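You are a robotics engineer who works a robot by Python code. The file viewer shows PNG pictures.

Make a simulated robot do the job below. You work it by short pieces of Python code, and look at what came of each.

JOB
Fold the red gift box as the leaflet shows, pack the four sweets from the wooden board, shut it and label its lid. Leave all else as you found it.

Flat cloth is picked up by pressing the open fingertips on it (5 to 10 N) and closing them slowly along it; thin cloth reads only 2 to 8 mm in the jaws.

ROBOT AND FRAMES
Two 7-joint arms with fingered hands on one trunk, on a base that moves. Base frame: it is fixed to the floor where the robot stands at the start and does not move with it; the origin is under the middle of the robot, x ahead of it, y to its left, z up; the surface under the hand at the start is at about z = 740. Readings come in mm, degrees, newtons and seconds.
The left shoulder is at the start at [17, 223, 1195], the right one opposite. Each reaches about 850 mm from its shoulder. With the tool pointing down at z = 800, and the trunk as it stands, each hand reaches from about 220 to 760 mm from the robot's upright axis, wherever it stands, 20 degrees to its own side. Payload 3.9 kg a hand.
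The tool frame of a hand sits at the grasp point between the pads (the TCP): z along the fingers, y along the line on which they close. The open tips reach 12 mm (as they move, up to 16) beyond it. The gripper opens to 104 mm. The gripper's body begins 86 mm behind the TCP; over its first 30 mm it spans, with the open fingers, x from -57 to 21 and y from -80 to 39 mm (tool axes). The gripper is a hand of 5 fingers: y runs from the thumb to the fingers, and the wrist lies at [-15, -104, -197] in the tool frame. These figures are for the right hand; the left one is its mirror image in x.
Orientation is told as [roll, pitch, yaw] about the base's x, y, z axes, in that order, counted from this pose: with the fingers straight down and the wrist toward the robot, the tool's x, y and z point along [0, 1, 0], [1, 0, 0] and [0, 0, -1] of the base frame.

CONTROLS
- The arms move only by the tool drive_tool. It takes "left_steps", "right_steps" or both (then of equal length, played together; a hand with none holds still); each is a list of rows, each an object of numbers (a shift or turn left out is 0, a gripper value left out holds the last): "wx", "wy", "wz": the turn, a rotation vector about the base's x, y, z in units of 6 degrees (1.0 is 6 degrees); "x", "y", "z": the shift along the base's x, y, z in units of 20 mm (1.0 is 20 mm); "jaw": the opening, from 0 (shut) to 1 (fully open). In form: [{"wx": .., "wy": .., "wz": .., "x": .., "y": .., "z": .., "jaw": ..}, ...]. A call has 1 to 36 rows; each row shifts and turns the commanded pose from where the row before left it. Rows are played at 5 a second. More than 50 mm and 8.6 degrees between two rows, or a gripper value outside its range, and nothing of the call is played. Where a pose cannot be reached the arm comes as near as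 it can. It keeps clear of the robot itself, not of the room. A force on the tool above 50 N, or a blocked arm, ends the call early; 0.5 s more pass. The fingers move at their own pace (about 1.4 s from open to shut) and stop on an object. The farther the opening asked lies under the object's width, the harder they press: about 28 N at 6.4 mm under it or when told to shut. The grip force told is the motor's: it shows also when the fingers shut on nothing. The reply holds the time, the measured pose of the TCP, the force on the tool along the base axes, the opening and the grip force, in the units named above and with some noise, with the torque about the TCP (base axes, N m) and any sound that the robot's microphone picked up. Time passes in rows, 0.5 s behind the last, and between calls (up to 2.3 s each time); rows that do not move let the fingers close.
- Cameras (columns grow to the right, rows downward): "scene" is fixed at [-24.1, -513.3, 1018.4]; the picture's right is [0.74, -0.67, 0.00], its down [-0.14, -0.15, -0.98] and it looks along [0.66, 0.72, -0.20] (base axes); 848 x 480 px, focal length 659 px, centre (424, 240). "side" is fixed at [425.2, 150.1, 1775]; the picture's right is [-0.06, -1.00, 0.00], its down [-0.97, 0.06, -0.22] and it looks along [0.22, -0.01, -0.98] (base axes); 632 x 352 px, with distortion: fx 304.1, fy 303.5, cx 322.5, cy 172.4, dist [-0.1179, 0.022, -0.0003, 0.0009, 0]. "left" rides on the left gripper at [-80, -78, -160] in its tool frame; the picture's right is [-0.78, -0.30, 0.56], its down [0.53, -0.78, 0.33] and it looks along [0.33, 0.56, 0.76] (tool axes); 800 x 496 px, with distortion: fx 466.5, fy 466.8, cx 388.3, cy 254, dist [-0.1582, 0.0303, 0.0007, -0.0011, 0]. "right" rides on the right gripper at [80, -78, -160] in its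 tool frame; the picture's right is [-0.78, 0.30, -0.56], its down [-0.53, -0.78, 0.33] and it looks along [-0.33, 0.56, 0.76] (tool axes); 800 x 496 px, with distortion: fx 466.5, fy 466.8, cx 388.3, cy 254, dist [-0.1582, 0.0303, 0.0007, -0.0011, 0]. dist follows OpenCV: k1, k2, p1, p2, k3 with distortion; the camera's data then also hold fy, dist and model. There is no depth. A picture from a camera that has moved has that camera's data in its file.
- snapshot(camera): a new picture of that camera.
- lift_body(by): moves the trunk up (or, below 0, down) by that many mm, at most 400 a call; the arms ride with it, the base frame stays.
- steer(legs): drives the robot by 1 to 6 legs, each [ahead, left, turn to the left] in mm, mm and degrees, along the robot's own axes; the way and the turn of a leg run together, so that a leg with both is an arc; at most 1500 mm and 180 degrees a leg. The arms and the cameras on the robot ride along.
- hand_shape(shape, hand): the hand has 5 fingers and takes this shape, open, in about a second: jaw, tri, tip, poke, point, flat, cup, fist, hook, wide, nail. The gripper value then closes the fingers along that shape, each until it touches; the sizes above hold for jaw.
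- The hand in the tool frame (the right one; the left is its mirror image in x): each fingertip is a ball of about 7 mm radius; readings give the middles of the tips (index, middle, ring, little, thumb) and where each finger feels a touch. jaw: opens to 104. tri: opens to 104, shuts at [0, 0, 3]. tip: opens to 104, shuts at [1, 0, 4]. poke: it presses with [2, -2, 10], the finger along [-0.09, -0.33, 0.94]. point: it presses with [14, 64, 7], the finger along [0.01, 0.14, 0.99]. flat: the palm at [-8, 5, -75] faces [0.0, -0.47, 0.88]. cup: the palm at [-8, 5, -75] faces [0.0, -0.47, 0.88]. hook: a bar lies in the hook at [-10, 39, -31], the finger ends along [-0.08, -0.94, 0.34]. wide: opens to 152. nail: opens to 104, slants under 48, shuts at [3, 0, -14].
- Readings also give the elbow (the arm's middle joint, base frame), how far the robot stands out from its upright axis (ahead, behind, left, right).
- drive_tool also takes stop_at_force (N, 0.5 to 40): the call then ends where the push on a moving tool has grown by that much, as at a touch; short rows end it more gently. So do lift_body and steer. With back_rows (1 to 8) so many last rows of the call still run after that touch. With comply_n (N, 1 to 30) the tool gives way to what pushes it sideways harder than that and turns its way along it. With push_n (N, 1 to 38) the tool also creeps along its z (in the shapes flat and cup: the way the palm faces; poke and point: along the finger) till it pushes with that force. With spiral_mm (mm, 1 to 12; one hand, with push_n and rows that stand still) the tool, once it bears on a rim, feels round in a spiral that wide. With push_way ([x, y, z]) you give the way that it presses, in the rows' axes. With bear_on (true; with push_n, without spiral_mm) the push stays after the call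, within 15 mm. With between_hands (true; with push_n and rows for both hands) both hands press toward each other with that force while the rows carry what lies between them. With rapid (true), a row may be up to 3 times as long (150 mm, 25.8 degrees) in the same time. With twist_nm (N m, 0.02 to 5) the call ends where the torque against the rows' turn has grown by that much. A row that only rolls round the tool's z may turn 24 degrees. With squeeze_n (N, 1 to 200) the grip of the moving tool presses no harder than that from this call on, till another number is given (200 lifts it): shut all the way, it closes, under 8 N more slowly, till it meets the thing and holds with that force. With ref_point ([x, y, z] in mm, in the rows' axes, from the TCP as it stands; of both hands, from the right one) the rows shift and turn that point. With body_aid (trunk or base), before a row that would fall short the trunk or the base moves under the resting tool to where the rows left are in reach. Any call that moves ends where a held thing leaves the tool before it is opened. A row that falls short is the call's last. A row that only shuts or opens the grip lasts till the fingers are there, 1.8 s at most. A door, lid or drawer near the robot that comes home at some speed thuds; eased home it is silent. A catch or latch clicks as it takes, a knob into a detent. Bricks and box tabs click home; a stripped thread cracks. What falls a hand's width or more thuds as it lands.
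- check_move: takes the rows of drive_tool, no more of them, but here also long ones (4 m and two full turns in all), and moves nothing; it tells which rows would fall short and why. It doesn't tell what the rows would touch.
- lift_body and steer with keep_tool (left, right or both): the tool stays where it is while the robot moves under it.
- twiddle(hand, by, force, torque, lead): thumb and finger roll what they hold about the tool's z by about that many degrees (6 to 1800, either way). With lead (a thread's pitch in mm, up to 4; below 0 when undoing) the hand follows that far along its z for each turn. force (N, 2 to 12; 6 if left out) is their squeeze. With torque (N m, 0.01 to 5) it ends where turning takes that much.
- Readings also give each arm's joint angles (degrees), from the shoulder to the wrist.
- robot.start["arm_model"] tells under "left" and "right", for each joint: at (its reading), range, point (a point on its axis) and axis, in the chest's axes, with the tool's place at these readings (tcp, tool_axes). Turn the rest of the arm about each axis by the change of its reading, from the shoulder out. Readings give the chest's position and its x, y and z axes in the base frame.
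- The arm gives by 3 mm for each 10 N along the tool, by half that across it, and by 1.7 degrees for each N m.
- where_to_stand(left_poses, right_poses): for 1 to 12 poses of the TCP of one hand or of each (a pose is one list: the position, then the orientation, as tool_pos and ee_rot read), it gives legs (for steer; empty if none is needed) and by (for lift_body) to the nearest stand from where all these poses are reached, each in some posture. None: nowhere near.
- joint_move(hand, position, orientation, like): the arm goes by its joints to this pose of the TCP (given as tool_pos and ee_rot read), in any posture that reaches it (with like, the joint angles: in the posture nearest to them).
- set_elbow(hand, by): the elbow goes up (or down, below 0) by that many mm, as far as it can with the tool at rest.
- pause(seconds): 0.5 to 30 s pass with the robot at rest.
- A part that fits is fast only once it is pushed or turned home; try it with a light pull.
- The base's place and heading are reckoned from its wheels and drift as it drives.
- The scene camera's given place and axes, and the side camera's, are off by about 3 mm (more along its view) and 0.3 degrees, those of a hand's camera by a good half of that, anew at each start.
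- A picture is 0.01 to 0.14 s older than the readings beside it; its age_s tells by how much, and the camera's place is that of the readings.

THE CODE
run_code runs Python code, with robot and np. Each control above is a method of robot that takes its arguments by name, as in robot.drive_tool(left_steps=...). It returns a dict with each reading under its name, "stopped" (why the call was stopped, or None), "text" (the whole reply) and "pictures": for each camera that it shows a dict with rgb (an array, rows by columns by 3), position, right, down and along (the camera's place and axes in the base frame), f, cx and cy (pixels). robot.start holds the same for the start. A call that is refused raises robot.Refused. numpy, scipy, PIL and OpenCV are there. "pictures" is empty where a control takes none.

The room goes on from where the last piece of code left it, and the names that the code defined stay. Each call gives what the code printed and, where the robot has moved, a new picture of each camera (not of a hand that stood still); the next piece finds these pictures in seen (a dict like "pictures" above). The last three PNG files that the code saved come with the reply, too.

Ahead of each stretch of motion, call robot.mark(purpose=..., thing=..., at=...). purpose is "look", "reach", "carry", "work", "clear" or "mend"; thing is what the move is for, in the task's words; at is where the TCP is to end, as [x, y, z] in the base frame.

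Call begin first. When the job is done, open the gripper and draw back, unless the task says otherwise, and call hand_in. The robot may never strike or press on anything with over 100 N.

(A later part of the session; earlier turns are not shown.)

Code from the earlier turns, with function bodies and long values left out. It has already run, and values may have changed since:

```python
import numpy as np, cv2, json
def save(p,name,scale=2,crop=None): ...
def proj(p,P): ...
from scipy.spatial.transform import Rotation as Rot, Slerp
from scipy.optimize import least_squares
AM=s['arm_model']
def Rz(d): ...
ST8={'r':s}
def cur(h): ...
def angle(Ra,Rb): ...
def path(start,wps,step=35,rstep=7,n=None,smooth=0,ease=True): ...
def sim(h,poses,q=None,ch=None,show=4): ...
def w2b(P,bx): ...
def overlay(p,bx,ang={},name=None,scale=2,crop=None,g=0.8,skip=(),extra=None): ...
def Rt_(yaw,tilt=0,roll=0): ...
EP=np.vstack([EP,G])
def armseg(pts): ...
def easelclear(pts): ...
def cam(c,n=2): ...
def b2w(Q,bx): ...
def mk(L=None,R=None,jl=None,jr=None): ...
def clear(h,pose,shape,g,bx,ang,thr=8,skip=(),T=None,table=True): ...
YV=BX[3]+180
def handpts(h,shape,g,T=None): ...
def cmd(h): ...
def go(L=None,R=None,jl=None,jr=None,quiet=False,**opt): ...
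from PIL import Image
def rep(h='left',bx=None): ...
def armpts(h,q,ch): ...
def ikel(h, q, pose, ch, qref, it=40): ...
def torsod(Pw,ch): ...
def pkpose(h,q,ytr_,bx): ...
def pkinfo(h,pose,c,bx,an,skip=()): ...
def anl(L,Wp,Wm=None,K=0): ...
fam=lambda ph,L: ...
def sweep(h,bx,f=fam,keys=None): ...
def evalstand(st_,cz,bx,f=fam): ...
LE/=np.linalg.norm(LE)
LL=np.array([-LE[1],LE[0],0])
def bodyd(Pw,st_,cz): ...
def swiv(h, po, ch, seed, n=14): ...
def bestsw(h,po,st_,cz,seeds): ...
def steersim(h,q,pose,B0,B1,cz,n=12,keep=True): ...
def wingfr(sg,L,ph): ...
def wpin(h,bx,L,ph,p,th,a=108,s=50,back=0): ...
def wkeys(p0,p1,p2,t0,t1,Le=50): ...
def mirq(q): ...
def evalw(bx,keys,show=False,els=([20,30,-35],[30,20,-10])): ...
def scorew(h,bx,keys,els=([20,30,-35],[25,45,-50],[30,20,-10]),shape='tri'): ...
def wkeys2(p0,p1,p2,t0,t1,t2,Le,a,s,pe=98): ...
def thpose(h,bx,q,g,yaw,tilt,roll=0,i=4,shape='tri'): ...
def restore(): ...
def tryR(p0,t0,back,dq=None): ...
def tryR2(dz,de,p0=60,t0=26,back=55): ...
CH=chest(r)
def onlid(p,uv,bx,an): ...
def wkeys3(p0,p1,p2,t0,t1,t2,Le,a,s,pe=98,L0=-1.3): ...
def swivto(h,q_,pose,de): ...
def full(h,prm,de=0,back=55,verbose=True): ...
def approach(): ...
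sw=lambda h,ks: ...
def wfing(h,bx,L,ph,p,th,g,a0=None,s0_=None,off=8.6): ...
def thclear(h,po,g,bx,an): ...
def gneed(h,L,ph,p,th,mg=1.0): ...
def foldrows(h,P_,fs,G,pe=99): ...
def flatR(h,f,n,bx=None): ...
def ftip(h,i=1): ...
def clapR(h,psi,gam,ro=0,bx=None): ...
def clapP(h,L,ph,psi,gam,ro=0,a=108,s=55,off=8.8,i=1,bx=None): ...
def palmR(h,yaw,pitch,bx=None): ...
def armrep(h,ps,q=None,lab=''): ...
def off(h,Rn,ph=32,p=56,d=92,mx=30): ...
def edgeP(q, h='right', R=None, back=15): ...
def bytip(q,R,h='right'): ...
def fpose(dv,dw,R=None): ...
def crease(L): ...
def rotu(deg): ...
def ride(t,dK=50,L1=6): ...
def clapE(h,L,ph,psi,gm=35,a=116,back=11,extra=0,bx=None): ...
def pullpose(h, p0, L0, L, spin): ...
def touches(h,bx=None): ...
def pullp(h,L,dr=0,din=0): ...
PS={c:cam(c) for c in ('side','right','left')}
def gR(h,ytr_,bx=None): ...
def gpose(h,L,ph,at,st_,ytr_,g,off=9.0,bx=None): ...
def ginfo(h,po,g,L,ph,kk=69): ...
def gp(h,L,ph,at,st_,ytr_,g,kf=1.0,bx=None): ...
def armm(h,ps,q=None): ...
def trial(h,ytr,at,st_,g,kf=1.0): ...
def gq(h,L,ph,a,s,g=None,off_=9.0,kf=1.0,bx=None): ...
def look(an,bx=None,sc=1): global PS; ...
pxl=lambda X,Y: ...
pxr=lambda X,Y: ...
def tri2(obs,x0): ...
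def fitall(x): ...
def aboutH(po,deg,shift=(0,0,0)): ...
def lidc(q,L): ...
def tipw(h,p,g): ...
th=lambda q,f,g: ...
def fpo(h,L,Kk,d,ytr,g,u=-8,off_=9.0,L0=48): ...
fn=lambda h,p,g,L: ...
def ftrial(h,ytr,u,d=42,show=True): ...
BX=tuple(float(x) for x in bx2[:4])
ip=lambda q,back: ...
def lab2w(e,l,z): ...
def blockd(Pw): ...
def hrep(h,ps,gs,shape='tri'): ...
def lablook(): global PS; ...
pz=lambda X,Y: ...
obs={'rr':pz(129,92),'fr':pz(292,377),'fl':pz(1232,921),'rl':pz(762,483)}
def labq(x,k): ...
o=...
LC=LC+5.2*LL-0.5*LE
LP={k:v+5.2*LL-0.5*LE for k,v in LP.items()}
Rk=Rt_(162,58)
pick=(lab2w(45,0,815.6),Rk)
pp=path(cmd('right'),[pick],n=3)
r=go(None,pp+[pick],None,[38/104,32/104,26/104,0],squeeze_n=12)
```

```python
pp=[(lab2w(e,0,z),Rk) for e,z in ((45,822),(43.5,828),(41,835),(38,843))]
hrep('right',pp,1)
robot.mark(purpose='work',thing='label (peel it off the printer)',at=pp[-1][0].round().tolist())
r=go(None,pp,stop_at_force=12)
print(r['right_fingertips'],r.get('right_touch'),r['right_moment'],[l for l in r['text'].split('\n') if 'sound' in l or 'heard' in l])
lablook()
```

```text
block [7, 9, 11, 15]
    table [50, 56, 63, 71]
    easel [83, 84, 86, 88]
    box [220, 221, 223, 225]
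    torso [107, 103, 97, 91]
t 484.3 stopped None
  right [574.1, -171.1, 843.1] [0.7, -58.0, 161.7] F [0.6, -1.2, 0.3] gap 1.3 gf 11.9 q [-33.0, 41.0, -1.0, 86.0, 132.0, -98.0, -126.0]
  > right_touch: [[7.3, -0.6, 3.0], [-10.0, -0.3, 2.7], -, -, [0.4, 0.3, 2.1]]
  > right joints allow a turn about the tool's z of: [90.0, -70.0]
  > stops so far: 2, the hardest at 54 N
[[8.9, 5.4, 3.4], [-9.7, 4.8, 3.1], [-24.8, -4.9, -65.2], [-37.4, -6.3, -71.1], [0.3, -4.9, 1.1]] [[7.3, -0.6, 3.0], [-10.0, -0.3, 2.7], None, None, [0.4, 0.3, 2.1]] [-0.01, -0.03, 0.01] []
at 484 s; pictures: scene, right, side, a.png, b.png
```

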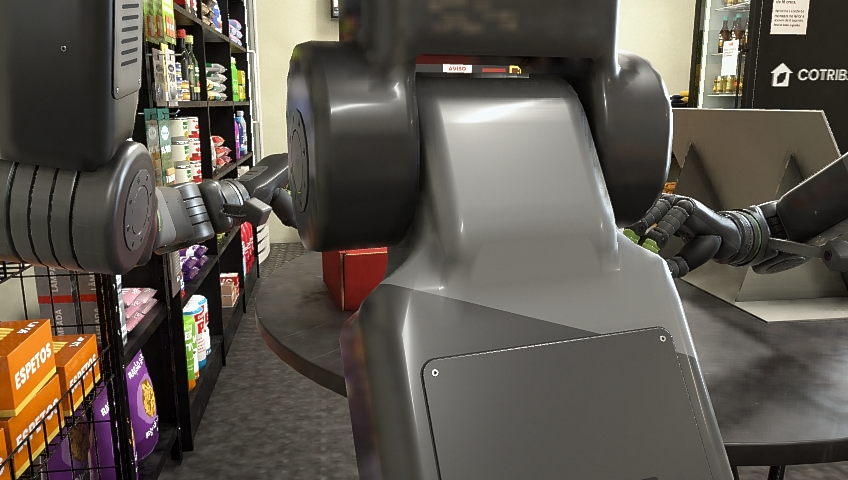

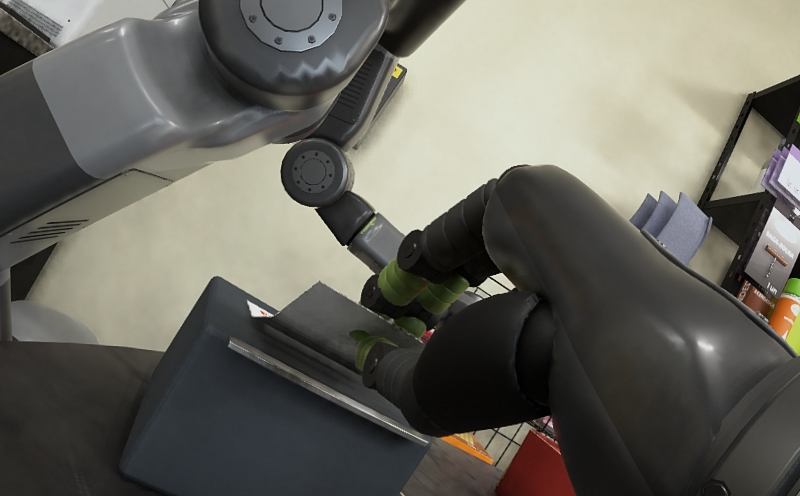

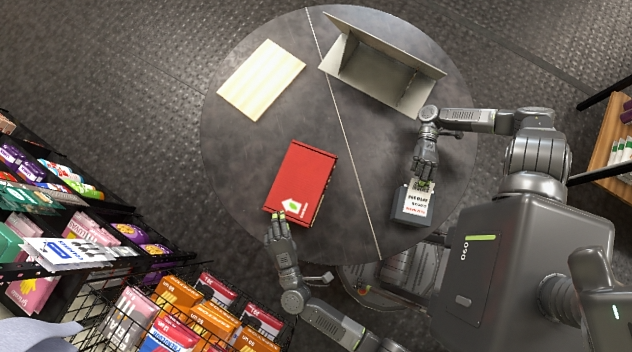

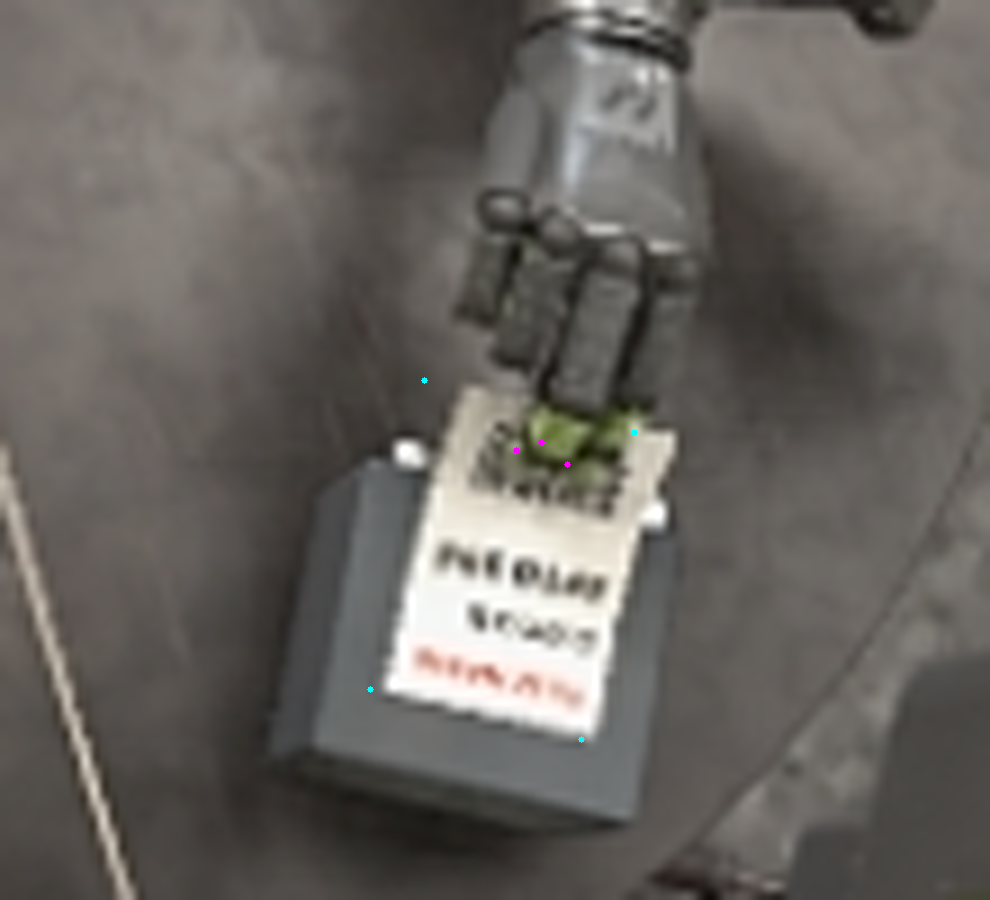

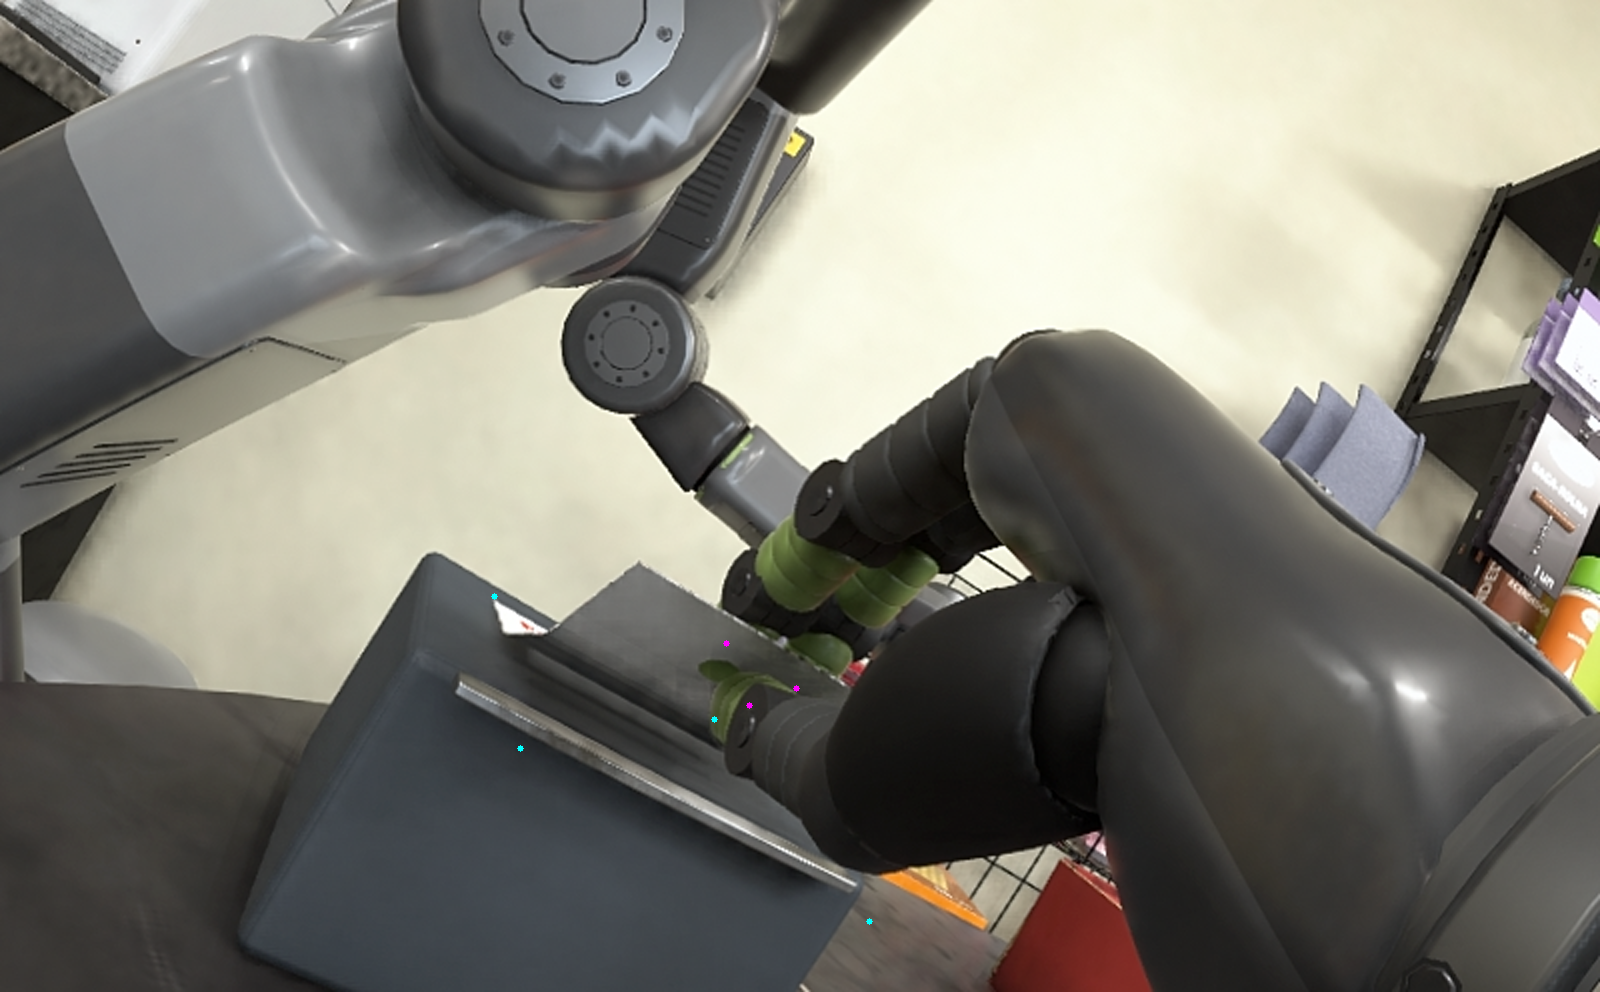

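```python
pp=[(lab2w(e,l,z),Rt_(yw,58)) for e,l,z,yw in ((35,0,851,162),(31,0,862,162),(27,0,873,162),(25,0,885,162),(30,2,902,160),(42,8,918,156),(52,16,926,152))]
hrep('right',pp,1);o=armrep('right',pp);print([round(easelclear(x[3])) for x in o])
t_=robot.check_move(**mk(None,pp))['text'];print(t_[:200]);assert t_.startswith('every row')
robot.mark(purpose='work',thing='label (peel it off the printer)',at=pp[-1][0].round().tolist())
r=go(None,pp)
print(r['right_fingertips'],r.get('right_touch'))
PS={c:cam(c,3) for c in ['side','right','left']}
save(PS['side'],'a.png',scale=8,crop=(370,125,490,235));save(PS['left'],'b.png',scale=1.5)
```

```text
block [21, 32, 42, 54, 71, 89, 98]
    table [79, 90, 101, 113, 130, 146, 154]
    easel [90, 89, 87, 83, 70, 54, 45]
    box [227, 231, 235, 240, 246, 251, 251]
    torso [85, 77, 70, 64, 66, 78, 86]
 right err 0 margin 17 |q6| 89 easel 93 rack 792 block 162 torso 231 q [ -49.   42.   16.  103.  142.  -89. -119.] elb [ 677. -482. 1099.]
[135, 133, 131, 128, 118, 102, 93]
every row is in reach
right fingertips at the last pose, as now bent (base frame): [[582.0, -165.0, 928.0], [592.0, -149.0, 929.0], [654.0, -165.0, 957.0], [665.0, -157.0, 959.0], [593.0, -161.0, 922.
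t 486.2 stopped None
  right [591.7, -159.8, 926.0] [-0.7, -58.0, 152.6] F [0.3, -0.3, -1.0] gap 1.6 gf 11.8 q [-48.0, 42.0, 15.0, 103.0, 142.0, -89.0, -119.0]
  > right_touch: [[8.7, 0.2, 3.4], [-9.9, -0.4, 2.8], -, -, [-0.3, 0.0, 2.0]]
  > right joints allow a turn about the tool's z of: [130.0, -90.0]
  > stops so far: 2, the hardest at 54 N
[[8.9, 5.4, 3.4], [-9.7, 4.8, 3.1], [-25.0, -4.9, -66.6], [-37.4, -6.3, -71.1], [0.3, -4.9, 1.1]] [[8.7, 0.2, 3.4], [-9.9, -0.4, 2.8], None, None, [-0.3, 0.0, 2.0]]
at 486 s; pictures: scene, right, side, a.png, b.png
```

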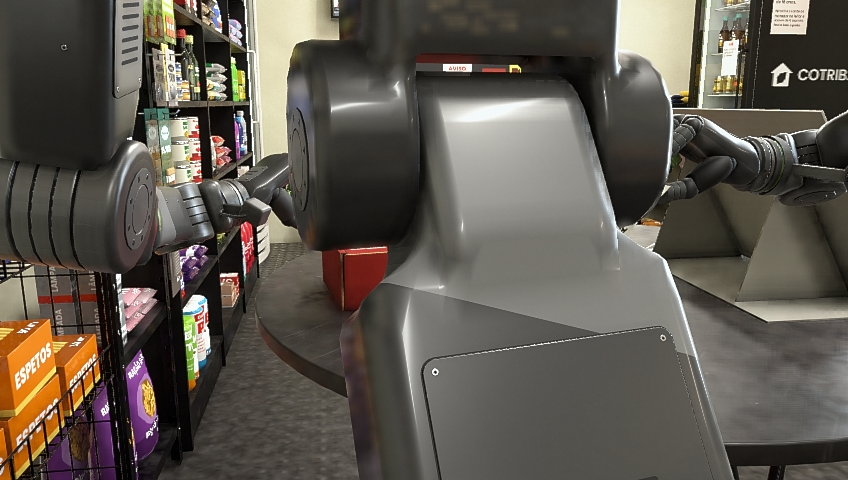

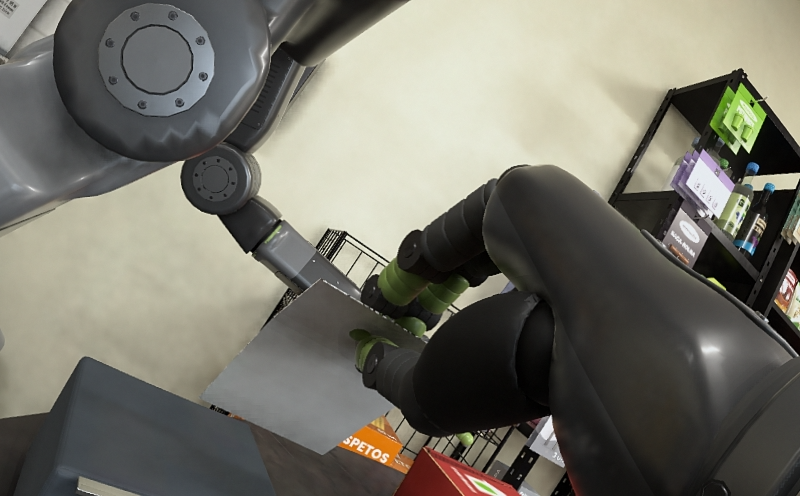

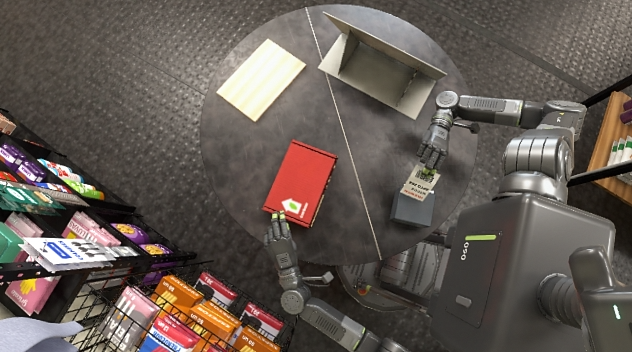

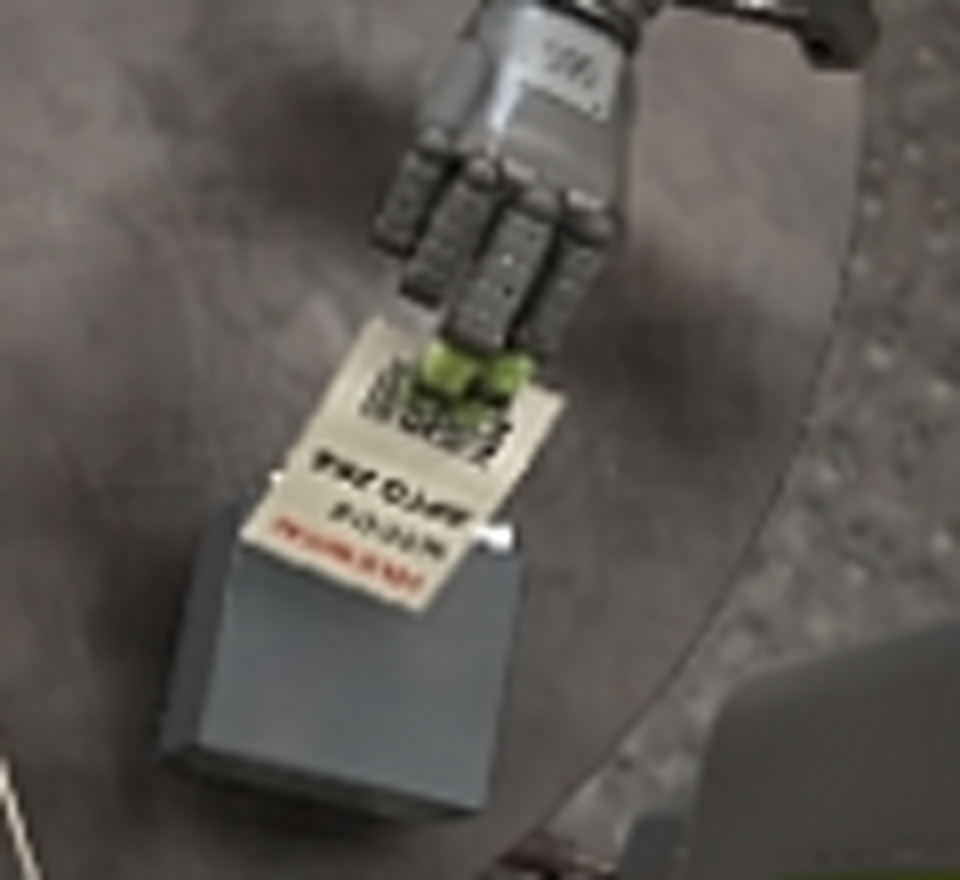

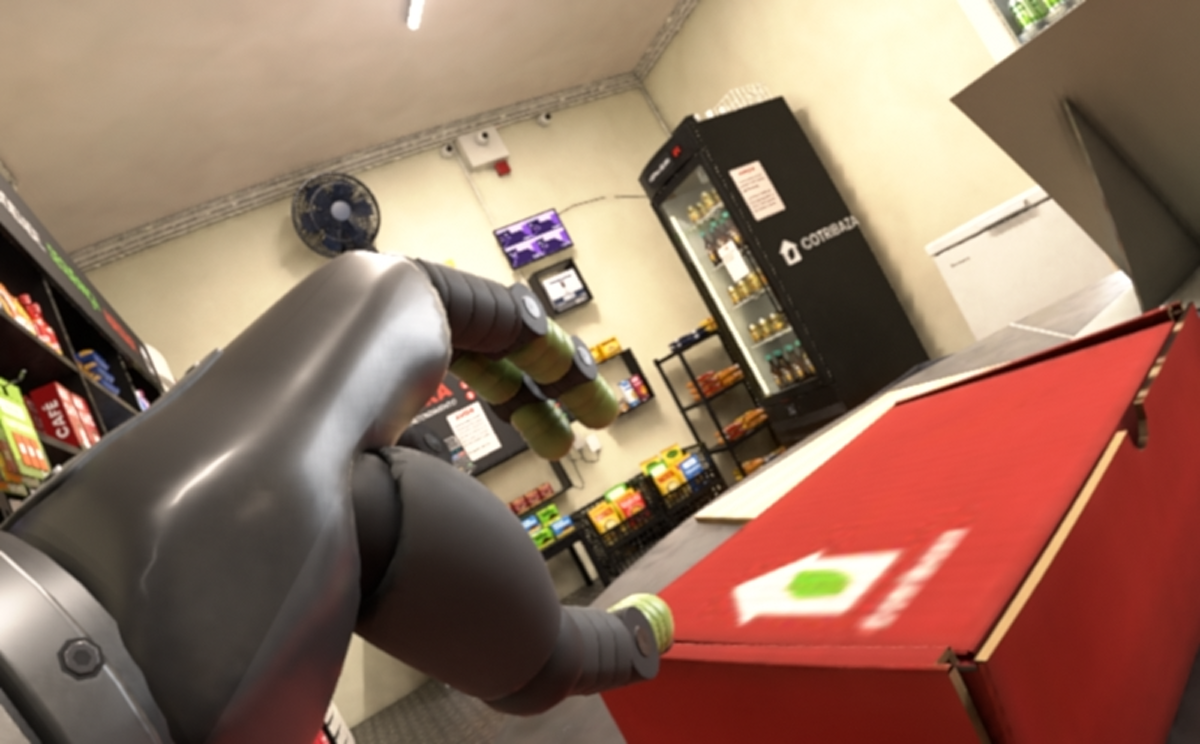

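```python
save(PS['right'],'a.png',scale=5,crop=(185,265,425,470))
st0=tuple(ST8['r']['robot x, y, heading']);print(st0,ST8['r']['stands out'],ST8['r']['chest position'])
rg=np.array(AM['right']['range'])
for tl in (58,52,46):
    plc=(b2w([-19,40,96],BX),Rt_(YV-1,tl));print(tl,'wrist',(plc[0]+plc[1]@[-15,-104,-197]).round())
    for q_,pts in list(swiv('right',plc,CH,[25,20,-81,77,113,90,-66]))[::6]:
        sg=armseg(pts);print('  ',q_.round().astype(int),'elb',pts[3].round(),'block',round(blockd(sg).min()),'body',round(bodyd(sg[10:],st0,1270).min()),round(torsod(sg[8:],CH).min()),'mar',round(np.minimum(q_-rg[:,0],rg[:,1]-q_).min()))
```

```text
(322.0, -172.4, 68.3) [504.0, 307.0, 324.0, 529.0] [307.3, -200.5, 1271.9]
58 wrist [522. -42. 854.]
   [ 28  34 -96  93 112  88 -60] elb [ 734. -183. 1020.] block 61 body 86 87 mar 27
   [  57   19 -141   93  144  113  -40] elb [ 715.  -43. 1088.] block 61 body 97 97 mar 2
   [  59   18 -143   93  147  114  -38] elb [ 710.  -35. 1091.] block 61 body 97 97 mar 0
   [ -4  25 -49  93  85  57 -65] elb [ 643. -297.  966.] block 57 body 60 63 mar 48
   [-19   1 -16  93  42  29 -45] elb [ 497. -328.  955.] block 53 body 26 29 mar 24
52 wrist [523. -40. 878.]
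   [ 29  36 -95  98 118  85 -64] elb [ 743. -187. 1026.] block 80 body 85 85 mar 30
   [  60   22 -139   98  147  109  -42] elb [ 728.  -44. 1100.] block 80 body 93 92 mar 6
   [  64   17 -146   98  155  112  -36] elb [ 711.  -19. 1114.] block 80 body 93 92 mar 0
   [ -5  26 -47  98  94  53 -73] elb [ 645. -302.  968.] block 77 body 57 60 mar 46
   [-21  -1 -14  98  56  21 -60] elb [ 486. -330.  957.] block 74 body 15 19 mar 22
46 wrist [525. -35. 900.]
   [ 29  38 -93 103 124  82 -68] elb [ 750. -189. 1033.] block 102 body 88 88 mar 33
   [  62   24 -138  103  151  104  -44] elb [ 740.  -46. 1113.] block 102 body 93 92 mar 9
   [  67   18 -146  103  159  108  -36] elb [ 719.  -14. 1132.] block 102 body 93 92 mar 0
   [ -5  26 -46 103 105  51 -83] elb [ 647. -304.  969.] block 98 body 59 62 mar 41
   [-22  -6 -10 103  78  12 -86] elb [ 458. -325.  961.] block 96 body -4 9 mar 17
at 486 s; pictures: a.png
```

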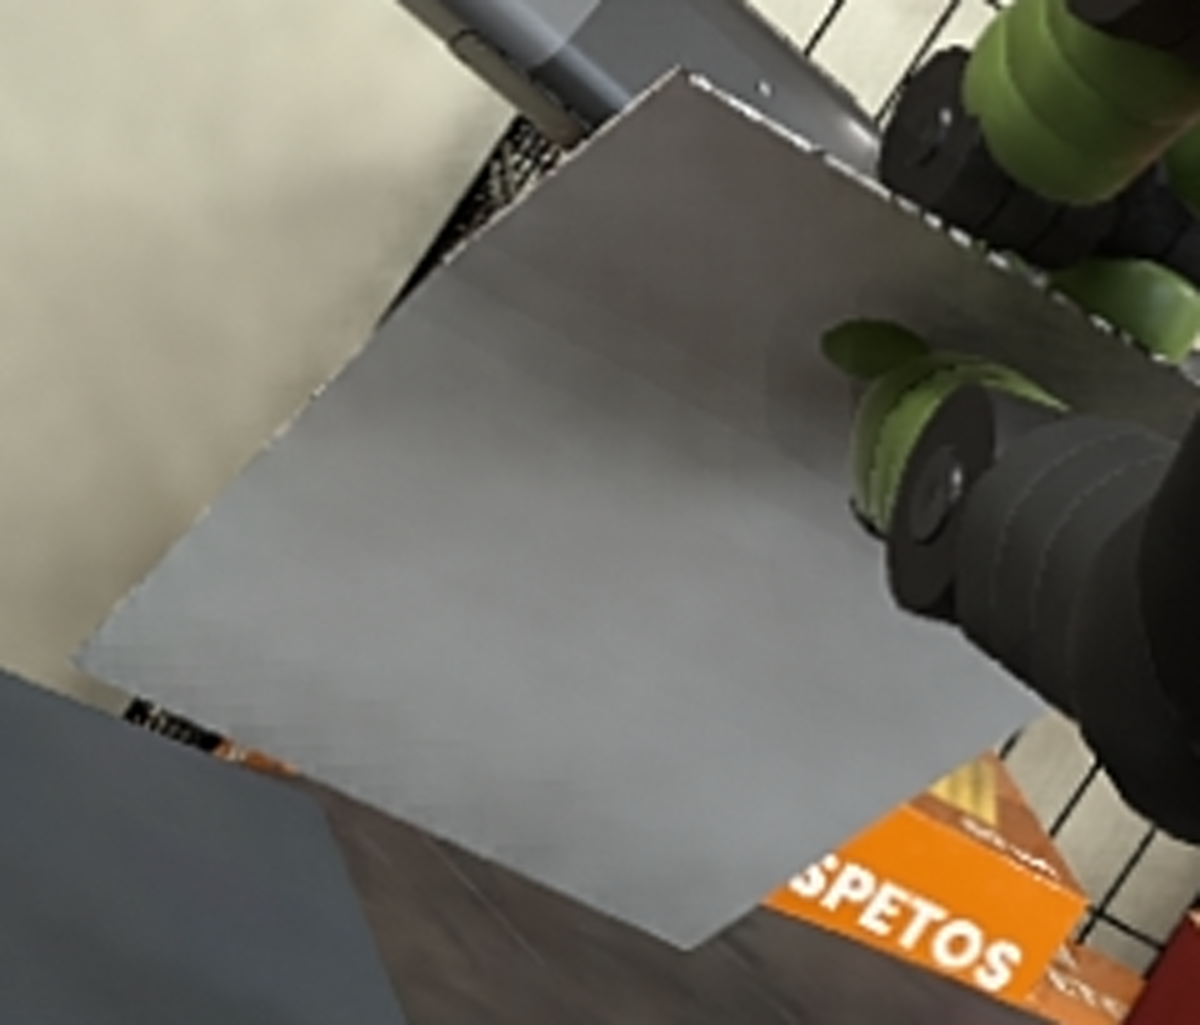

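```python
pz=lambda X,Y:np.array([185+(X+.5)/5-.5,265+(Y+.5)/5-.5]);pw=lambda X,Y:np.array([370+(X+.5)/8-.5,125+(Y+.5)/8-.5])
def labshape(x,n=24):
    # x: near-edge centre in tool (3), rotvec deg (3), total bend deg -> left/right edge points in the tool frame
    s=np.linspace(0,114.5,n);f=np.clip((s-28)/86.5,0,1);ang=np.radians(x[6])*(1-(1-f)**3);ds=s[1]-s[0];am=(ang[1:]+ang[:-1])/2
    c=np.c_[np.zeros(n),np.r_[0,np.cumsum(-np.sin(am)*ds)],np.r_[0,np.cumsum(np.cos(am)*ds)]];Rm=Rot.from_rotvec(np.radians(x[3:6])).as_matrix()
    return x[:3]+(c+[39,0,0])@Rm.T,x[:3]+(c-[39,0,0])@Rm.T
P0,R0c=cur('right')
def resl(x):
    A,B_=labshape(x);A=P0+A@R0c.T;B_=P0+B_@R0c.T;dd=np.array([x[7],x[8],0])
    h_=[proj(PS['right'],q[None])[0]-uv for q,uv in ((A[0],pz(681,66)),(A[-1],pz(72,662)),(B_[-1],pz(688,951)))]
    s_=[1.5*(proj(PS['side'],(q+dd)[None])[0]-uv) for q,uv in ((A[0],pw(568,398)),(A[-1],pw(421,614)),(B_[-1],pw(239,538)),(B_[0],pw(372,317)))]
    n_=Rot.from_rotvec(np.radians(x[3:6])).as_matrix()[:,1]
    return np.r_[np.concatenate(h_),np.concatenate(s_),0.8*(np.array([0,-0.2,3])-x[:3])@n_,0.3*(x[7]+1),0.3*(x[8]+5)]
o=least_squares(resl,[0,0,-12,0,0,0,20,0,-5]);xs=o.x;print(xs.round(1),o.fun.round(1))
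A,B_=labshape(xs);Mid=(A+B_)/2;print('far mid tool',Mid[-1].round(1),'world rel',(R0c@Mid[-1]).round(1),'corners',(R0c@A[-1]).round(1),(R0c@B_[-1]).round(1))
```

```text
[ -2.4   3.7 -11.   16.1   1.   -0.9   5.4   0.4  -7.9] [ 0.   0.1 -0.6 -0.3  0.6  0.1 -0.1  0.6  0.4 -0.  -0.1 -0.3 -0.7  0.1
  0.1  0.4 -0.9]
far mid tool [ -0.8 -33.9  97. ] world rel [-56.2  31.4 -80.1] corners [-73.7  -3.5 -80.4] [-38.7  66.2 -79.9]
at 486 s; pictures: none, as the robot has not moved
```

```python
UT=-19.0
def rplace(dv,w,tl=54,du=0,dyaw=0): return (b2w([UT+du,dv,w],BX),Rt_(YV+dyaw,tl))
hov=rplace(1.5,178);c_=cmd('right');s2=Slerp([0,1],Rot.from_matrix([c_[1],hov[1]]))
CP=path(c_,[(np.array([612,-70,925.]),s2(0.25).as_matrix()),(np.array([640,70,924.]),s2(0.58).as_matrix()),(np.array([635,175,922.]),s2(0.86).as_matrix()),hov],n=16,smooth=2)
DP=[rplace(v_,w_) for v_,w_ in ((1.5,163),(15,151),(26,137),(34,121),(38,108),(41,97))]
o=armrep('right',CP+DP);print([x[0].round().astype(int).tolist() for x in o[::3]]);print('torso',[round(torsod(armseg(x[3])[8:],CH).min()) for x in o],'easel',[round(easelclear(x[3])) for x in o]);hrep('right',CP+DP,1)
print('step',np.round([np.linalg.norm(b[0]-a[0]) for a,b in zip([c_]+CP,CP)]),np.round([angle(a[1],b[1]) for a,b in zip([c_]+CP,CP)],1))
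print('label',[round((torsod(p[0]+np.vstack([A,B_])@p[1].T,CH)).min()) for p in CP])
print(robot.check_move(**mk(None,CP+DP))['text'])
```

```text
right err 0 margin 0 |q6| 0 easel 94 rack 604 block 63 torso 0 q [ -22.  -22.    8.   97.  140.  -20. -160.] elb [ 381. -286.  981.]
[[-48, 42, 15, 104, 142, -86, -118], [-45, 35, 16, 108, 142, -69, -115], [-39, 29, 12, 112, 138, -48, -111], [-30, 22, 3, 115, 130, -24, -109], [-21, 11, -7, 114, 120, 0, -112], [-18, -15, -3, 110, 105, 1, -120], [-21, -22, 5, 104, 128, -13, -147], [-22, -22, 8, 97, 140, -20, -160]]
torso [236, 229, 222, 215, 208, 200, 192, 183, 174, 163, 150, 124, 96, 65, 25, 0, 0, 0, 0, 0, 0, 0] easel [94, 100, 107, 116, 126, 139, 155, 173, 194, 217, 241, 266, 293, 326, 367, 390, 389, 390, 391, 392, 392, 392]
    block [98, 97, 100, 105, 115, 125, 128, 120, 115, 116, 108, 102, 101, 106, 111, 114, 102, 84, 67, 49, 36, 26]
    table [154, 155, 156, 156, 157, 158, 159, 160, 161, 161, 162, 163, 163, 164, 164, 164, 149, 137, 123, 107, 94, 83]
    easel [46, 52, 59, 68, 78, 91, 108, 127, 150, 177, 204, 232, 262, 293, 324, 342, 341, 342, 343, 344, 344, 344]
    box [239, 225, 206, 184, 163, 142, 123, 106, 94, 89, 88, 91, 91, 90, 89, 88, 73, 62, 48, 32, 20, 9]
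    torso [83, 84, 92, 106, 123, 139, 124, 99, 76, 61, 59, 75, 80, 73, 71, 76, 76, 62, 51, 45, 44, 45]
step [17. 21. 24. 26. 27. 28. 29. 29. 28. 26. 25. 25. 22. 18. 13.  9.] [2.9 5.8 5.8 5.8 5.8 5.8 5.8 5.8 5.8 5.8 5.8 5.8 5.8 5.8 5.8 2.9]
label [62, 59, 65, 81, 103, 124, 147, 174, 200, 226, 252, 277, 300, 318, 331, 339]
every row is in reach
right fingertips at the last pose, as now bent (base frame): [[601.0, 171.0, 841.0], [617.0, 163.0, 842.0], [605.0, 101.0, 874.0], [614.0, 91.0, 876.0], [605.0, 160.0, 835.0]]
at 486 s; pictures: scene, side
```

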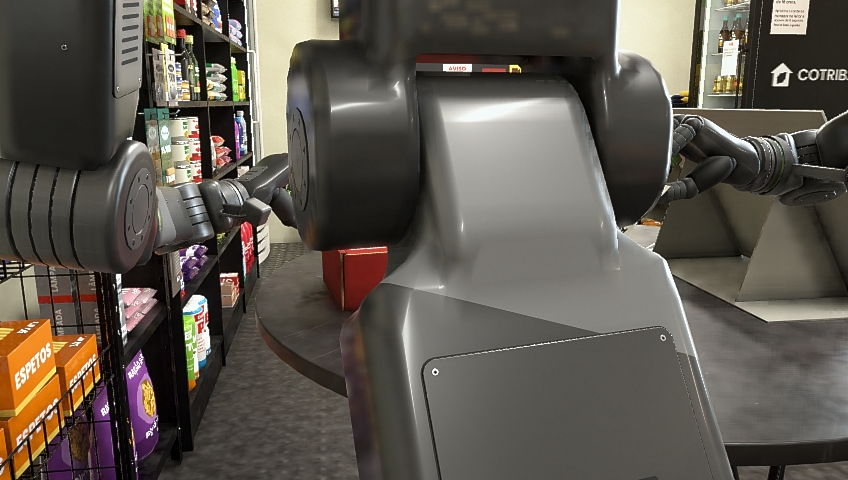

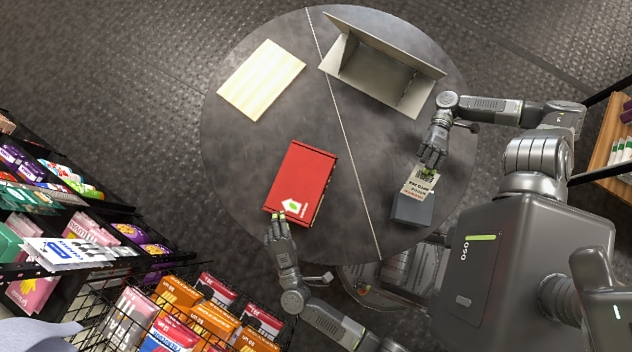

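```python
q0=np.array(ST8['r']['right_joint angles']);LB_=np.vstack([A,B_])
for qref in ([0,35,-45],[10,38,-62],[20,42,-78]):
    q1,e,pts=ikel('right',[10,35,-65,100,110,60,-70],hov,CH,qref);print('q1',q1.round(),round(e),'elb',pts[3].round())
    rows_=[]
    for t in np.linspace(0,1,11):
        pts,po=armpts('right',q0+(q1-q0)*t,CH);Lw=po[0]+LB_@po[1].T;P,Rr,N=handpts('right','tri',1);Pw=po[0]+P@po[1].T;sg=armseg(pts)
        rows_.append([*po[0],easelclear(pts),(np.linalg.norm(Pw[::3,None]-EP[None],axis=2).min(1)-Rr[::3]).min(),torsod(sg[8:],CH).min(),(torsod(Pw,CH)-Rr).min(),torsod(Lw,CH).min(),blockd(Lw).min(),Lw[:,2].min(),np.degrees(np.arccos(-po[1][2,2]))])
    print(np.round(rows_).astype(int))
    o=armrep('right',DP,q=q1);print([round(torsod(armseg(x[3])[8:],CH).min()) for x in o],[round(blockd(armseg(x[3])).min()) for x in o])
```

```text
q1 [  2.  30. -47. 110. 109.  53. -87.] 0 elb [ 677. -278.  979.]
[[ 593 -158  925   92   45  239   86   66   31  845   58]
 [ 587 -106  893  121   73  234   73   65    0  806   53]
 [ 583  -56  865  145  105  228   94   81   29  773   48]
 [ 583   -9  844  167  132  223  119  119   73  748   44]
 [ 585   36  830  185  157  203   79  164  114  732   41]
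 [ 590   77  824  200  185  176   50  206  157  726   40]
 [ 596  114  827  209  217  152   52  243  198  731   40]
 [ 603  146  839  213  249  132   77  276  236  743   41]
 [ 610  171  860  211  281  115   79  303  270  765   44]
 [ 617  189  887  204  312  102   75  324  300  797   49]
 [ 622  199  920  196  342   91   76  339  317  836   54]]
 right err 0 margin 37 |q6| 53 easel 199 rack 604 block 62 torso 65 q [ -2.  28. -51.  97.  93.  56. -70.] elb [ 659. -296.  973.]
[90, 81, 74, 67, 65, 65] [136, 125, 111, 94, 82, 72]
q1 [ 12.  36. -61. 110. 113.  64. -82.] 0 elb [ 721. -247. 1003.]
[[ 593 -158  925   92   45  239   86   66   31  845   58]
 [ 584 -100  893  122   76  235   73   63    0  805   53]
 [ 579  -45  866  147  112  232   98   83   37  773   49]
 [ 576    5  845  167  136  224  110  126   84  748   44]
 [ 576   52  831  181  165  195   69  173  128  732   41]
 [ 579   93  826  189  197  171   49  216  170  727   39]
 [ 585  129  829  189  230  149   61  253  210  731   38]
 [ 593  159  841  183  261  133   87  284  246  745   40]
 [ 602  181  862  169  291  120   81  308  278  767   43]
 [ 612  194  888  156  318  110   77  327  304  797   48]
 [ 622  199  920  146  342  105   76  339  316  836   54]]
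 right err 0 margin 37 |q6| 64 easel 150 rack 604 block 64 torso 73 q [  7.  33. -66.  97. 101.  66. -68.] elb [ 697. -264.  988.]
[104, 93, 84, 77, 74, 73] [144, 130, 114, 97, 84, 73]
q1 [ 24.  40. -76. 110. 118.  73. -78.] 0 elb [ 751. -213. 1029.]
[[ 593 -158  925   92   45  239   86   66   31  845   58]
 [ 581  -94  893  125   81  236   71   60    0  806   54]
 [ 572  -34  867  150  117  234  101   85   45  774   49]
 [ 565   20  847  169  145  214   97  133   95  750   45]
 [ 562   68  835  178  179  186   58  181  140  735   41]
 [ 563  109  830  179  214  162   50  223  182  729   39]
 [ 567  144  833  171  248  144   71  259  220  732   38]
 [ 576  171  844  154  278  131   88  288  254  746   39]
 [ 589  189  863  137  304  122   82  312  283  768   42]
 [ 605  199  889  125  326  116   78  329  306  798   47]
 [ 622  199  920  120  342  113   76  339  317  836   54]]
 right err 0 margin 37 |q6| 73 easel 124 rack 604 block 68 torso 80 q [ 17.  36. -80.  97. 108.  76. -66.] elb [ 725. -228. 1006.]
[113, 101, 92, 84, 81, 80] [149, 132, 114, 97, 84, 73]
at 486 s; pictures: none, as the robot has not moved
```

```python
o0=sim('right',CP,ch=CH,show=0)
for k,de in ((-1,60),(-1,120),(7,100),(9,80),(9,130),(11,60),(11,100),(12,60),(12,100)):
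    qk=q0 if k<0 else o0[k][0];pk_=c_ if k<0 else CP[k];q1=swivto('right',qk,pk_,de);pts=armpts('right',q1,CH)[0]
    o=sim('right',CP[k+1:]+DP,q=q1,ch=CH,show=0)
    print(k,de,'elb',armpts('right',qk,CH)[0][3].round(),'->',pts[3].round(),'easel',round(min([easelclear(pts)]+[easelclear(x[3]) for x in o])),'torso',round(min(torsod(armseg(x[3])[8:],CH).min() for x in o)),'hover q',o[-7][0].round(),'end',o[-1][0].round(),o[-1][3][3].round())
```

```text
-1 60 elb [ 678. -480. 1097.] -> [ 752. -459. 1158.] easel 93 torso 0 hover q [ -18.  -15.   -2.  110.  148.    0. -164.] end [ -22.  -20.    6.   97.  148.  -19. -166.] [ 390. -293.  978.]
-1 120 elb [ 678. -480. 1097.] -> [ 778. -439. 1179.] easel 90 torso 0 hover q [ -18.  -15.   -2.  110.  156.    0. -172.] end [ -22.  -18.    4.   97.  155.  -18. -172.] [ 398. -298.  975.]
7 100 elb [ 611. -443. 1022.] -> [ 681. -448. 1062.] easel 162 torso 0 hover q [ -18.  -15.   -2.  110.  156.    0. -172.] end [ -22.  -18.    4.   97.  155.  -18. -172.] [ 398. -298.  975.]
9 80 elb [ 593. -415.  997.] -> [ 649. -422. 1021.] easel 201 torso 0 hover q [ -18.  -15.   -2.  110.  156.    0. -172.] end [ -22.  -18.    4.   97.  155.  -18. -172.] [ 398. -298.  975.]
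9 130 elb [ 593. -415.  997.] -> [ 649. -422. 1021.] easel 201 torso 0 hover q [ -18.  -15.   -2.  110.  156.    0. -172.] end [ -22.  -18.    4.   97.  155.  -18. -172.] [ 398. -298.  975.]
11 60 elb [ 570. -378.  973.] -> [ 593. -382.  979.] easel 257 torso 0 hover q [ -18.  -15.   -2.  110.  156.    0. -172.] end [ -22.  -18.    4.   97.  155.  -18. -172.] [ 398. -298.  975.]
11 100 elb [ 570. -378.  973.] -> [ 593. -382.  979.] easel 257 torso 0 hover q [ -18.  -15.   -2.  110.  156.    0. -172.] end [ -22.  -18.    4.   97.  155.  -18. -172.] [ 398. -298.  975.]
12 60 elb [ 550. -356.  963.] -> [ 551. -356.  963.] easel 292 torso 0 hover q [ -18.  -15.   -2.  110.  156.    0. -172.] end [ -22.  -18.    4.   97.  155.  -18. -172.] [ 398. -298.  975.]
12 100 elb [ 550. -356.  963.] -> [ 551. -356.  963.] easel 292 torso 0 hover q [ -18.  -15.   -2.  110.  156.    0. -172.] end [ -22.  -18.    4.   97.  155.  -18. -172.] [ 398. -298.  975.]
at 486 s; pictures: none, as the robot has not moved
```

```python
cl_=cmd('left')
def hh(pl,gl,pr,gr,sl='tri',sr='tri'):
    P,Rr,N=handpts('left',sl,gl);Q,Qr,M=handpts('right',sr,gr);d_=np.linalg.norm((pl[0]+P@pl[1].T)[:,None]-(pr[0]+Q@pr[1].T)[None],axis=2)-Rr[:,None]-Qr[None];i,j=np.unravel_index(d_.argmin(),d_.shape);return round(d_.min()),str(N[i]),str(M[j])
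for ytr in ((60,8,0),(75,8,0),(60,25,0),(45,8,10),(75,25,0),(90,25,0)):
    Rl=gR('left',ytr);pre=(b2w([62,-42,118],BX),Rl);tack=(b2w([UT,-44,88],BX),Rl);hold=(b2w([70,-10,87],BX),Rl)
    s3=Slerp([0,1],Rot.from_matrix([cl_[1],Rl]))
    LPa=path(cl_,[(b2w([120,-15,150],BX),s3(0.45).as_matrix()),pre],n=16,smooth=2)
    print(ytr,round(angle(cl_[1],Rl)),hh(pre,1,hov,1),hh(tack,1,DP[-1],1));armrep('left',LPa+path(pre,[tack],n=3)+path(tack,[hold],n=3))
```

```text
(60, 8, 0) 52 (46, 'f0', 'f0') (46, 'th', 'f0')
 left err 0 margin 20 |q6| 29 easel 561 rack 196 block 352 torso 80 q [ 35.  12. -53.  78.  51. -50. -23.] elb [ 139.  125. 1014.]
(75, 8, 0) 56 (42, 'f0', 'f0') (54, 'th', 'f0')
 left err 0 margin 18 |q6| 36 easel 581 rack 187 block 358 torso 90 q [ 41.  12. -56.  70.  70. -53. -45.] elb [ 151.  147. 1035.]
(60, 25, 0) 35 (54, 'f0', 'f0') (41, 'thbase', 'f0')
 left err 0 margin 24 |q6| 31 easel 589 rack 210 block 335 torso 76 q [ 27.  16. -48.  79.  68. -34. -45.] elb [106.  96. 993.]
(45, 8, 10) 50 (60, 'f0', 'f0') (45, 'th', 'f0')
 left err 0 margin 19 |q6| 25 easel 564 rack 199 block 343 torso 73 q [ 32.  11. -48.  79.  46. -50.  -8.] elb [ 138.  110. 1003.]
(75, 25, 0) 41 (53, 'f0', 'f0') (53, 'th', 'f0')
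 left err 0 margin 21 |q6| 41 easel 617 rack 203 block 357 torso 80 q [ 33.  13. -46.  68.  88. -47. -69.] elb [ 130.  117. 1008.]
(90, 25, 0) 51 (54, 'f0', 'f0') (54, 'f0', 'f1')
 left err 0 margin 10 |q6| 44 easel 635 rack 197 block 358 torso 90 q [ 40.   7. -45.  52.  96. -63. -87.] elb [ 172.  138. 1030.]
at 486 s; pictures: none, as the robot has not moved
```

```python
Rl=gR('left',(62,14,0));preL=(b2w([72,-42,120],BX),Rl);s3=Slerp([0,1],Rot.from_matrix([cl_[1],Rl]))
LPa=path(cl_,[(b2w([118,-14,140],BX),s3(0.45).as_matrix()),preL],n=16,smooth=2);gl_=np.r_[np.linspace(49,0,9)[1:],np.zeros(8)]
anS=anl(93,90,K=88)
print([clear('left',p,'tri',g,BX,anS,thr=15) for p,g in zip(LPa,gl_)],min(hh(a,g,b,1) for a,g,b in zip(LPa,gl_,CP)))
t_=robot.check_move(**mk(LPa,CP+DP))['text'];print(t_[:60]);assert t_.startswith('every row')
robot.mark(purpose='carry',thing='label',at=hov[0].round().tolist())
r=go(LPa,CP,gl_/104,None)
rep('right');print(r['right_elbow'],w2b(hov[0],BX),angle(hov[1],cur('right')[1]))
def lab_look(name='abc'):
    global PS
    PS={c:cam(c,3) for c in ['side','right','left']};P,R=cur('right')
    tg=b2w(np.array([[UT+39,-57.25,78.2],[UT-39,-57.25,78.2],[UT-39,57.25,73.2],[UT+39,57.25,73.2]]),BX)
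    ex={'tg':tg};sk=('base','eFp','eFm','eBp','eBm','Wp','Wm','K','Ip','Im','slotp1','slotp-1','slotm1','slotm-1','B','Sp','Sm')
    Image.fromarray(overlay(PS['side'],BX,anS,scale=8,crop=(245,125,365,245),skip=sk,extra=ex)).save('a.png')
    Image.fromarray(overlay(PS['left'],BX,anS,scale=2,skip=sk,extra=ex)).save('b.png')
    Image.fromarray(overlay(PS['right'],BX,anS,scale=2,skip=sk,extra=ex)).save('c.png')
lab_look()
```

```text
[[], [], [], [], [], [], [], [], [], [], [], [], [], [], [], []] (57, 'f0', 'f0')
every row is in reach
left fingertips at the last pose, as n
t 491.0 stopped None
  left [558.6, 277.8, 863.8] [0.2, -14.3, 2.9] F [-0.2, 0.4, -0.1] gap 0.1 gf 27.8 q [39.0, 12.0, -50.0, 75.0, 61.0, -47.0, -32.0]
  right [622.0, 197.6, 919.8] [0.5, -53.9, 64.8] F [0.0, 0.2, 0.2] gap 0.9 gf 12.0 q [-14.0, 7.0, -20.0, 110.0, 99.0, 24.0, -98.0]
  > right_touch: [[8.8, -1.2, 2.7], [-9.5, 0.5, 2.1], -, -, [-0.2, -0.9, 2.4]]
  > left joints allow a turn about the tool's z of: [70.0, -70.0]
  > right joints allow a turn about the tool's z of: [20.0, -80.0]
  > stops so far: 2, the hardest at 54 N
left F [ 0.35 -0.28 -0.1 ] M [-0.03  0.02  0.  ] tcp [ 72.2 -43.3 121.6]
right F [ 0.08 -0.18  0.2 ] M [-0.03 -0.01  0.  ] tcp [-19.2   2.5 177.6]
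 y [ 2.7  4.8 -3.8 -6.3 -5.7] tips [[-9.5, -1.8, 177.8], [-28.9, -2.9, 179.6], [-44.2, 57.0, 212.6], [-57.1, 63.5, 214.2], [-19.0, 4.1, 171.8]]
 touch [[8.8, -1.2, 2.7], [-9.5, 0.5, 2.1], None, None, [-0.2, -0.9, 2.4]]
[536.7, -311.6, 950.9] [-19.    1.5 178. ] 0.4029721441601781
at 491 s; pictures: scene, right, left, side, a.png, b.png, c.png
```

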